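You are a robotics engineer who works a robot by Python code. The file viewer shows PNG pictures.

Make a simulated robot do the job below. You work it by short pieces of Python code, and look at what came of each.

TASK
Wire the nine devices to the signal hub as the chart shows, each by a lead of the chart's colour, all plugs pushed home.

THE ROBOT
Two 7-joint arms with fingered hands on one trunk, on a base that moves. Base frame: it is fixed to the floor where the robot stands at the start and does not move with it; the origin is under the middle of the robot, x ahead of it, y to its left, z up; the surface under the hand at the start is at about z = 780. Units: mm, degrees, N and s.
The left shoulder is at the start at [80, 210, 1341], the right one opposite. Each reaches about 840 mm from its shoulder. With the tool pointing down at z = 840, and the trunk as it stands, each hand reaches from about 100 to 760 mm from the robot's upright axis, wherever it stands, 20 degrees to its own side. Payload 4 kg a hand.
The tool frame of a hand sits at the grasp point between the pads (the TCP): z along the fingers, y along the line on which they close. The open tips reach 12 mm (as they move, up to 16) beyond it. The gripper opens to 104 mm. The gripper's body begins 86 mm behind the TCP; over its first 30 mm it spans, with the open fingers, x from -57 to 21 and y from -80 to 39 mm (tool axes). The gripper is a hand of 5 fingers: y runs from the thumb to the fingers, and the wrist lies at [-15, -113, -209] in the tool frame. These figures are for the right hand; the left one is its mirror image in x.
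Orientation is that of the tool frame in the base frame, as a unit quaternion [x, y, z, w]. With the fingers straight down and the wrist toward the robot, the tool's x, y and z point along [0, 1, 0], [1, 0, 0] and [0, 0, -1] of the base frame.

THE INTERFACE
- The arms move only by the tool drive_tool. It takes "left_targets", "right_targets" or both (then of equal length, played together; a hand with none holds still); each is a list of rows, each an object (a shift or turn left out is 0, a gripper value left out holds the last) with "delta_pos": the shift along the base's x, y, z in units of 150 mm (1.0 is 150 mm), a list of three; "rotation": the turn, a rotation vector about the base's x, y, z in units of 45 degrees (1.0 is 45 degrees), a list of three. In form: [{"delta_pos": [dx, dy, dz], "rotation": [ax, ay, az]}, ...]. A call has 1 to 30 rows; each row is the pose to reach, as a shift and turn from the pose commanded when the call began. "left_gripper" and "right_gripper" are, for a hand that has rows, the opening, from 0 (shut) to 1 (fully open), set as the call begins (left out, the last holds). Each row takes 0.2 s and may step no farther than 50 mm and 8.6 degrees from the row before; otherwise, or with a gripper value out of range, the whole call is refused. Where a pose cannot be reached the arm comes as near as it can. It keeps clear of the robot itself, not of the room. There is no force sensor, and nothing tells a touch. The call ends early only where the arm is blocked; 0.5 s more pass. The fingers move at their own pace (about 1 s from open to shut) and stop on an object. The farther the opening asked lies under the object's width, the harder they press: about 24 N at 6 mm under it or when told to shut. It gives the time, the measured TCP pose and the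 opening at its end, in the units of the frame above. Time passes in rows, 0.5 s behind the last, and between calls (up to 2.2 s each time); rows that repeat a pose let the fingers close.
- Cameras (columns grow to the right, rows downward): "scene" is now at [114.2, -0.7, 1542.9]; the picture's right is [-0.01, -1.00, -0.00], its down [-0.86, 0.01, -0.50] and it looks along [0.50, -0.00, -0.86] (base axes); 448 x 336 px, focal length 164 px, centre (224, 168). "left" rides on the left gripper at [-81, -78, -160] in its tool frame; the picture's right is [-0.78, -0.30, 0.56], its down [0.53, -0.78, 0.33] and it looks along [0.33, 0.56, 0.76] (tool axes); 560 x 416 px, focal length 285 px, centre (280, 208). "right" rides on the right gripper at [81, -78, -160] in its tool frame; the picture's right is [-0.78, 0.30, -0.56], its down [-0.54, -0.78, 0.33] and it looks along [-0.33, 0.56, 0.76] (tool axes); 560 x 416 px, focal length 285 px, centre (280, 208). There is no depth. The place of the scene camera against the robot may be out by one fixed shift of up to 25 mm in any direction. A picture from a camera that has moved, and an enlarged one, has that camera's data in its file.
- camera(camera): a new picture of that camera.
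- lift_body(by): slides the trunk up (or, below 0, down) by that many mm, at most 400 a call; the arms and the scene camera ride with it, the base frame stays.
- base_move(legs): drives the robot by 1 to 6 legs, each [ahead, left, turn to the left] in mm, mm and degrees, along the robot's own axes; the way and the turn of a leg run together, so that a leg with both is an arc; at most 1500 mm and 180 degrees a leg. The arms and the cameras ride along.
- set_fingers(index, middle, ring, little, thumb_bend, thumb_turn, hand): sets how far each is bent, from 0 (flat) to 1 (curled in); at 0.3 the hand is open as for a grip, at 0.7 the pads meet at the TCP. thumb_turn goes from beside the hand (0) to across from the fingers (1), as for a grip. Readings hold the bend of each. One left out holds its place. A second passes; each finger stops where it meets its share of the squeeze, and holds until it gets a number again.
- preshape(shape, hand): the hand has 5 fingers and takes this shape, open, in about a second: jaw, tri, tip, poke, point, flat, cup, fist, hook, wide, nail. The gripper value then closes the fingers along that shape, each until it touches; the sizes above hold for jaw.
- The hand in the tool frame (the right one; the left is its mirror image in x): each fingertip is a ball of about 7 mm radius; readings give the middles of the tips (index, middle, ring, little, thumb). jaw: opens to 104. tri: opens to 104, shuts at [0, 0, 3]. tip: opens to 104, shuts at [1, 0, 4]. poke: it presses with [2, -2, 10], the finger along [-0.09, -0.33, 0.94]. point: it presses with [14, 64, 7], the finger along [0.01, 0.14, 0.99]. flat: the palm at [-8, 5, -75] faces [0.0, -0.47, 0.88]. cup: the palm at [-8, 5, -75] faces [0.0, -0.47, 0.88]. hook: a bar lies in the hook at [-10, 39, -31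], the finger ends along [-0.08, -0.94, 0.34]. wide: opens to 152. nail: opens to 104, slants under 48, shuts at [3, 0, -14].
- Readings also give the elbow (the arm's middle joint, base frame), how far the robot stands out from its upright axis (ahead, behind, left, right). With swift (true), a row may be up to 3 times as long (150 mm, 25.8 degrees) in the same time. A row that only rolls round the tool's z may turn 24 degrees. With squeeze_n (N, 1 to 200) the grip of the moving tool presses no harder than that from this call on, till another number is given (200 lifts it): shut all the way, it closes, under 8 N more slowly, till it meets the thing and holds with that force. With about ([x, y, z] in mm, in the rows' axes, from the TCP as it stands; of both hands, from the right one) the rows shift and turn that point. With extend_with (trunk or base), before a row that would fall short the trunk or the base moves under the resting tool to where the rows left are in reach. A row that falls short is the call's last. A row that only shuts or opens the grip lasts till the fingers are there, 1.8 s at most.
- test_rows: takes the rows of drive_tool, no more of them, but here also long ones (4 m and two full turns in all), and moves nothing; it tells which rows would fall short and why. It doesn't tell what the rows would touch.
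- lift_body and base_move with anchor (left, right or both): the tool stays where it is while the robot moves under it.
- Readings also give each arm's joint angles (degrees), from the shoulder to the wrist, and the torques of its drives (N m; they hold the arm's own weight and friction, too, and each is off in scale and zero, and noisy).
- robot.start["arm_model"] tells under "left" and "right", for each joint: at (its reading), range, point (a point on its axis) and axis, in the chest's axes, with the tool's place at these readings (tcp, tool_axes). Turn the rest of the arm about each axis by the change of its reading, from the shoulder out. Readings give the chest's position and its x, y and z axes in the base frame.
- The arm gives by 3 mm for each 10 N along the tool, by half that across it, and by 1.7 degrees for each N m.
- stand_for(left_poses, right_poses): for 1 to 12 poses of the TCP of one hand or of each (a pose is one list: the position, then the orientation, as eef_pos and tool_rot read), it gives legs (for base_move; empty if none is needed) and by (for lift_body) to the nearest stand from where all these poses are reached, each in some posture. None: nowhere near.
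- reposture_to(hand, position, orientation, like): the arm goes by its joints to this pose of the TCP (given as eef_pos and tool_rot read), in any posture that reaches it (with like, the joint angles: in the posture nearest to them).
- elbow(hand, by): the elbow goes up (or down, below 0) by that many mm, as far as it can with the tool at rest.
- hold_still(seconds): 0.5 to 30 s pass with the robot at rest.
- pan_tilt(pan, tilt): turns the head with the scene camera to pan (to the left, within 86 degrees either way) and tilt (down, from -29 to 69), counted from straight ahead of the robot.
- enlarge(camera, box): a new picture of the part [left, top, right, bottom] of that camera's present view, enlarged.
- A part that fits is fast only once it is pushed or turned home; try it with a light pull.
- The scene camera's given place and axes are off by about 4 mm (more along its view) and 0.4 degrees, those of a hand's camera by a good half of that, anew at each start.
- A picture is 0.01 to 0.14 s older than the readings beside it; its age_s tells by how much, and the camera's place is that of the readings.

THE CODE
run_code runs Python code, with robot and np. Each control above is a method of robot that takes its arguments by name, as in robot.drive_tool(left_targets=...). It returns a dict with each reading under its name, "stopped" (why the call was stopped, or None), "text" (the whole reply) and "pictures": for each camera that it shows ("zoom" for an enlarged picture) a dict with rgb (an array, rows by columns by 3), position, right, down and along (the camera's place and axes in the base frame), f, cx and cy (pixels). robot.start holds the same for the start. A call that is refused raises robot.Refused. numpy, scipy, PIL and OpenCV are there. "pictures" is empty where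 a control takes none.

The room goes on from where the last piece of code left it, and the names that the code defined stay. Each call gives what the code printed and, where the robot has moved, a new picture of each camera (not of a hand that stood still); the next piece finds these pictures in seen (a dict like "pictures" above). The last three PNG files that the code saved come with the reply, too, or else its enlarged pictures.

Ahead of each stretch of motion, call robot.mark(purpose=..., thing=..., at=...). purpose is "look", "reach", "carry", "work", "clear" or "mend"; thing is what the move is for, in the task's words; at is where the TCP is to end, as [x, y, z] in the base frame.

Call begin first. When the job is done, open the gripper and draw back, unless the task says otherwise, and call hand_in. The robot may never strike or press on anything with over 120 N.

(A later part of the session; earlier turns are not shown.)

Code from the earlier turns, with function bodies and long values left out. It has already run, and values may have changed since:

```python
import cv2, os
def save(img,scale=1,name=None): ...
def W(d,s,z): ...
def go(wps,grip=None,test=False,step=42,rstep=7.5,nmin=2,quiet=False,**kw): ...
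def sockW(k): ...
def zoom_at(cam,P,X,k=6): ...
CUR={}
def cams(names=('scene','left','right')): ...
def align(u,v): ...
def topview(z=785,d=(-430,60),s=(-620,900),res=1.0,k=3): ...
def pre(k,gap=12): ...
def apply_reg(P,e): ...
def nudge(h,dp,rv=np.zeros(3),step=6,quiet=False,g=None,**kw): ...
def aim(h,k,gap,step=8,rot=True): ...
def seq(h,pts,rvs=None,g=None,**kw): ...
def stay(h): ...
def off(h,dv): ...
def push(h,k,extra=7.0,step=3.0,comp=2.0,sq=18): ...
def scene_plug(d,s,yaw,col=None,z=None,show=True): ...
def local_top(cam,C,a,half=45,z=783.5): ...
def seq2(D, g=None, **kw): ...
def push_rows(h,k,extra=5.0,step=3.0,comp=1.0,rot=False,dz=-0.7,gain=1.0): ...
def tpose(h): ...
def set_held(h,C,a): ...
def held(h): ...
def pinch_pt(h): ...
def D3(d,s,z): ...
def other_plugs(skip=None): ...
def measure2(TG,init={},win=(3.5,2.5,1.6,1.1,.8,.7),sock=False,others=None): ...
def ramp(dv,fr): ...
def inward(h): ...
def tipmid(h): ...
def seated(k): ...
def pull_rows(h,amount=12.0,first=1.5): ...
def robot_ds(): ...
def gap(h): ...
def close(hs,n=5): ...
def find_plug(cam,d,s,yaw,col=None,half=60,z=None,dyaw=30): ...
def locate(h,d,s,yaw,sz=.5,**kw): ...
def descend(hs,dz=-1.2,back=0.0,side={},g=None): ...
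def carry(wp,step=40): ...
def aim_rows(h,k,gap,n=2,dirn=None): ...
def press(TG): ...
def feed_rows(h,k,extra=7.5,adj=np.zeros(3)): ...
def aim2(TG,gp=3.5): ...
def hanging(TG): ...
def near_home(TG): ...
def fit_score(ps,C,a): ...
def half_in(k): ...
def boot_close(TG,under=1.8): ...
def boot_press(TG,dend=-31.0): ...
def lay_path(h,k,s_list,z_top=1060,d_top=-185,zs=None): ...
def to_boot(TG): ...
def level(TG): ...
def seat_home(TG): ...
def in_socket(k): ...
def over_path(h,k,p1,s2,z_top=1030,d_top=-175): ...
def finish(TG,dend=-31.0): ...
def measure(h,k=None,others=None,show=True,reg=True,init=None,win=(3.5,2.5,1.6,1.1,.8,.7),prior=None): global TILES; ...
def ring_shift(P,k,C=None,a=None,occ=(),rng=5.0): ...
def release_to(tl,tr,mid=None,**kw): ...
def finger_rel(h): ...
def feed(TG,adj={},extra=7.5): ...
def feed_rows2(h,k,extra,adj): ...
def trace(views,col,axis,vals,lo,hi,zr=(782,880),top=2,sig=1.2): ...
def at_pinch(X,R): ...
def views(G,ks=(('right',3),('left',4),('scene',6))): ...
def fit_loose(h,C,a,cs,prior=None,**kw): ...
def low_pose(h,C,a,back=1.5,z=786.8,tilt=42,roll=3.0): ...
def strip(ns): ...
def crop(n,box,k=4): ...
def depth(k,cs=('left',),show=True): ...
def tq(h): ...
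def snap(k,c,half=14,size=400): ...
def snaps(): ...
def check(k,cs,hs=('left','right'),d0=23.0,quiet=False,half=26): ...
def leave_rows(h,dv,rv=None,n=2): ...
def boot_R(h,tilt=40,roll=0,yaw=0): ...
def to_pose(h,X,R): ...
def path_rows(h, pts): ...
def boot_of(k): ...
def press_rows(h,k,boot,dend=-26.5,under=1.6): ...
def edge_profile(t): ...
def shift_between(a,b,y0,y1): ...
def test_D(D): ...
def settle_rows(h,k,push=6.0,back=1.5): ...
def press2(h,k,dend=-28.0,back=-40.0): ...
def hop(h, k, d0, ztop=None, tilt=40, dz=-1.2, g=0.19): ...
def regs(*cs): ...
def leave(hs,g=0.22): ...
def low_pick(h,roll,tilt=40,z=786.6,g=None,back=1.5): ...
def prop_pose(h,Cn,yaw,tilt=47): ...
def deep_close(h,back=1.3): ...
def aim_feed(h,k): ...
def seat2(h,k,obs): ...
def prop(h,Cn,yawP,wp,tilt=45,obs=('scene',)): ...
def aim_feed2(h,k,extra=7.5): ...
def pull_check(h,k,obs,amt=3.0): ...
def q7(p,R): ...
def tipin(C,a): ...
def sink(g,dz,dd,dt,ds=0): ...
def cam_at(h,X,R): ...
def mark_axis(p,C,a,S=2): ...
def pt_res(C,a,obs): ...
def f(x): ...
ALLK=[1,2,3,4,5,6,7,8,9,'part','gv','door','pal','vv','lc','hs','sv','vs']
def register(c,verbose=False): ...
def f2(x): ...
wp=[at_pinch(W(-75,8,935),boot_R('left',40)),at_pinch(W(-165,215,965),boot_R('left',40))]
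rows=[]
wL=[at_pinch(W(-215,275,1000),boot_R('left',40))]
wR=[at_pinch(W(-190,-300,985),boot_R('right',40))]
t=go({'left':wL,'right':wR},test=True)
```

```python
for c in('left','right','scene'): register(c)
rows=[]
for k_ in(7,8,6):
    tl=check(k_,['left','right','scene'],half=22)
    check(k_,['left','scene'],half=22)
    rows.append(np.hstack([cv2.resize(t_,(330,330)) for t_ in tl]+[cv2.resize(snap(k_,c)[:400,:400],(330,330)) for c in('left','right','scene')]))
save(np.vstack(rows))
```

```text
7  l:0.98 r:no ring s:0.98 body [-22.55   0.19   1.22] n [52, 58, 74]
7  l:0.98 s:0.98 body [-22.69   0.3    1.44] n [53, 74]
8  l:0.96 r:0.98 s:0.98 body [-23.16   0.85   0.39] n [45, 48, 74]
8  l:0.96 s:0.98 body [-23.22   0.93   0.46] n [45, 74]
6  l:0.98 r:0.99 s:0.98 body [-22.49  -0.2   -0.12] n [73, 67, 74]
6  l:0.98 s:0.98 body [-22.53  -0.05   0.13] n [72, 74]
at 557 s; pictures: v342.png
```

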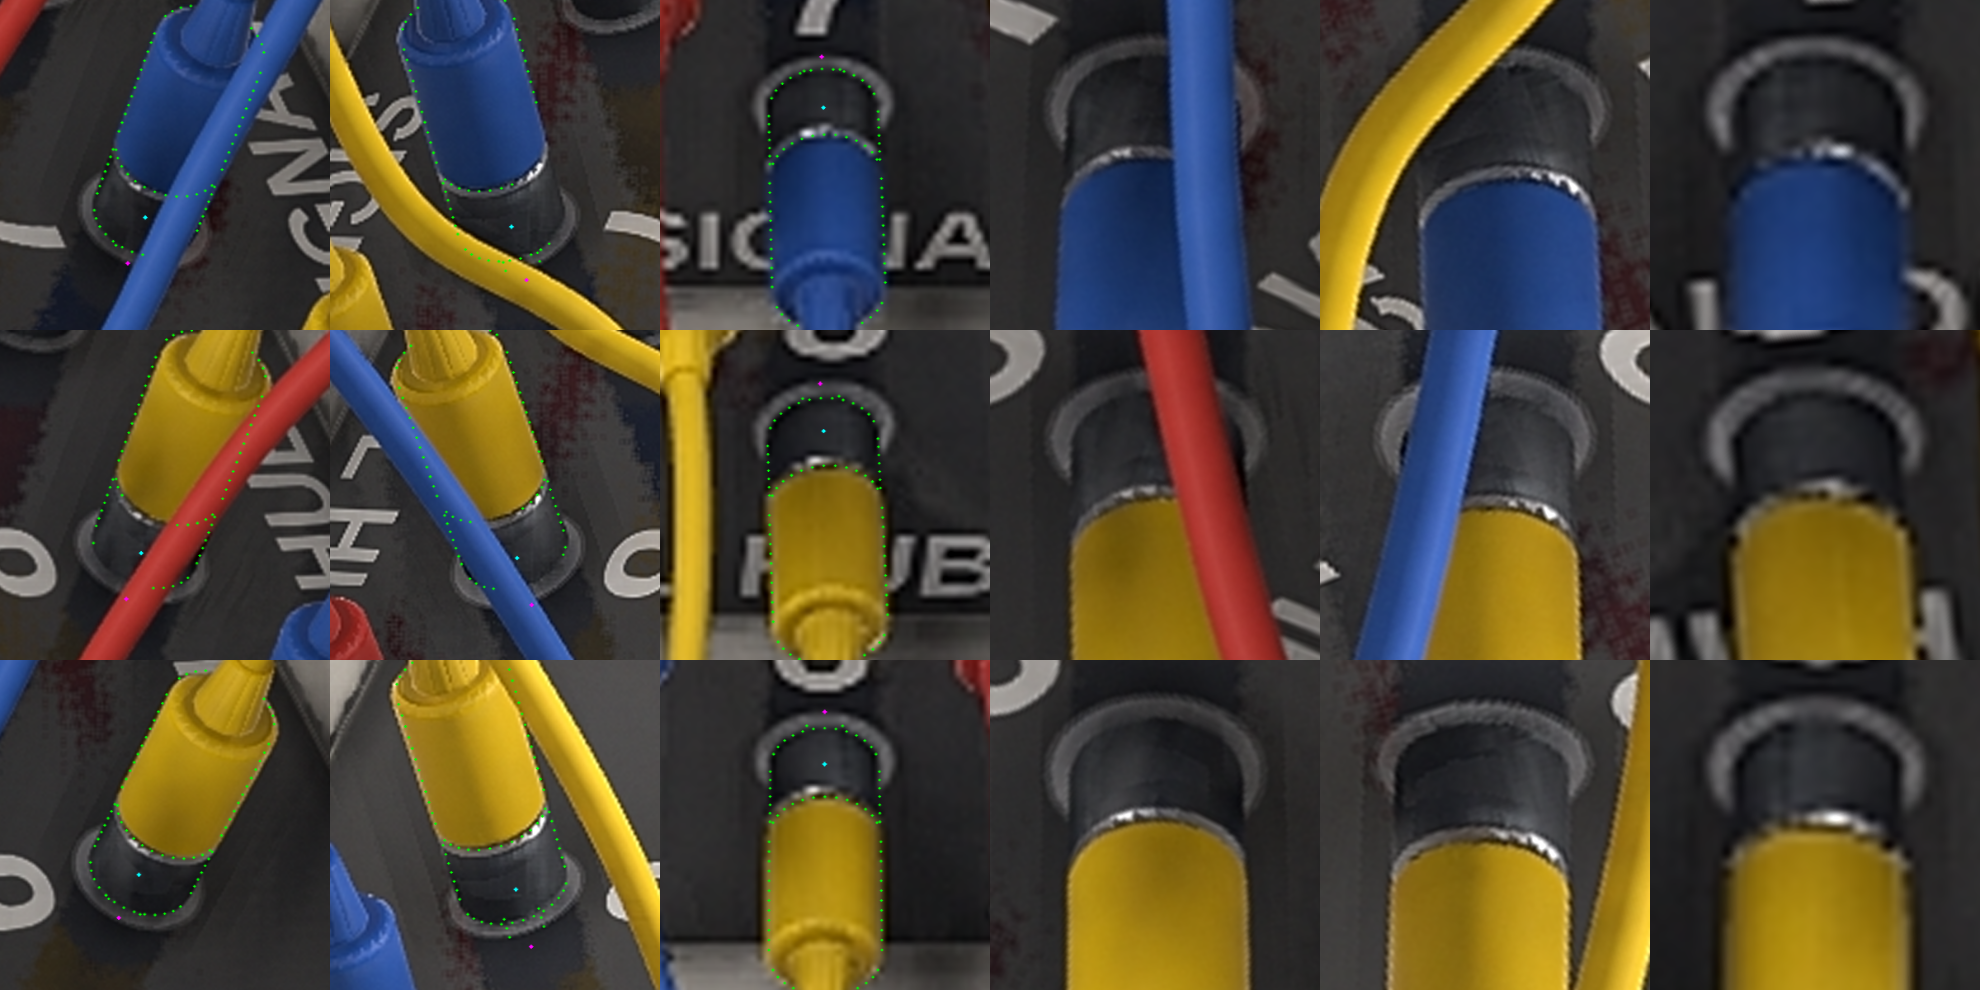

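Request:
hand_in()

```text
Handed in.
```

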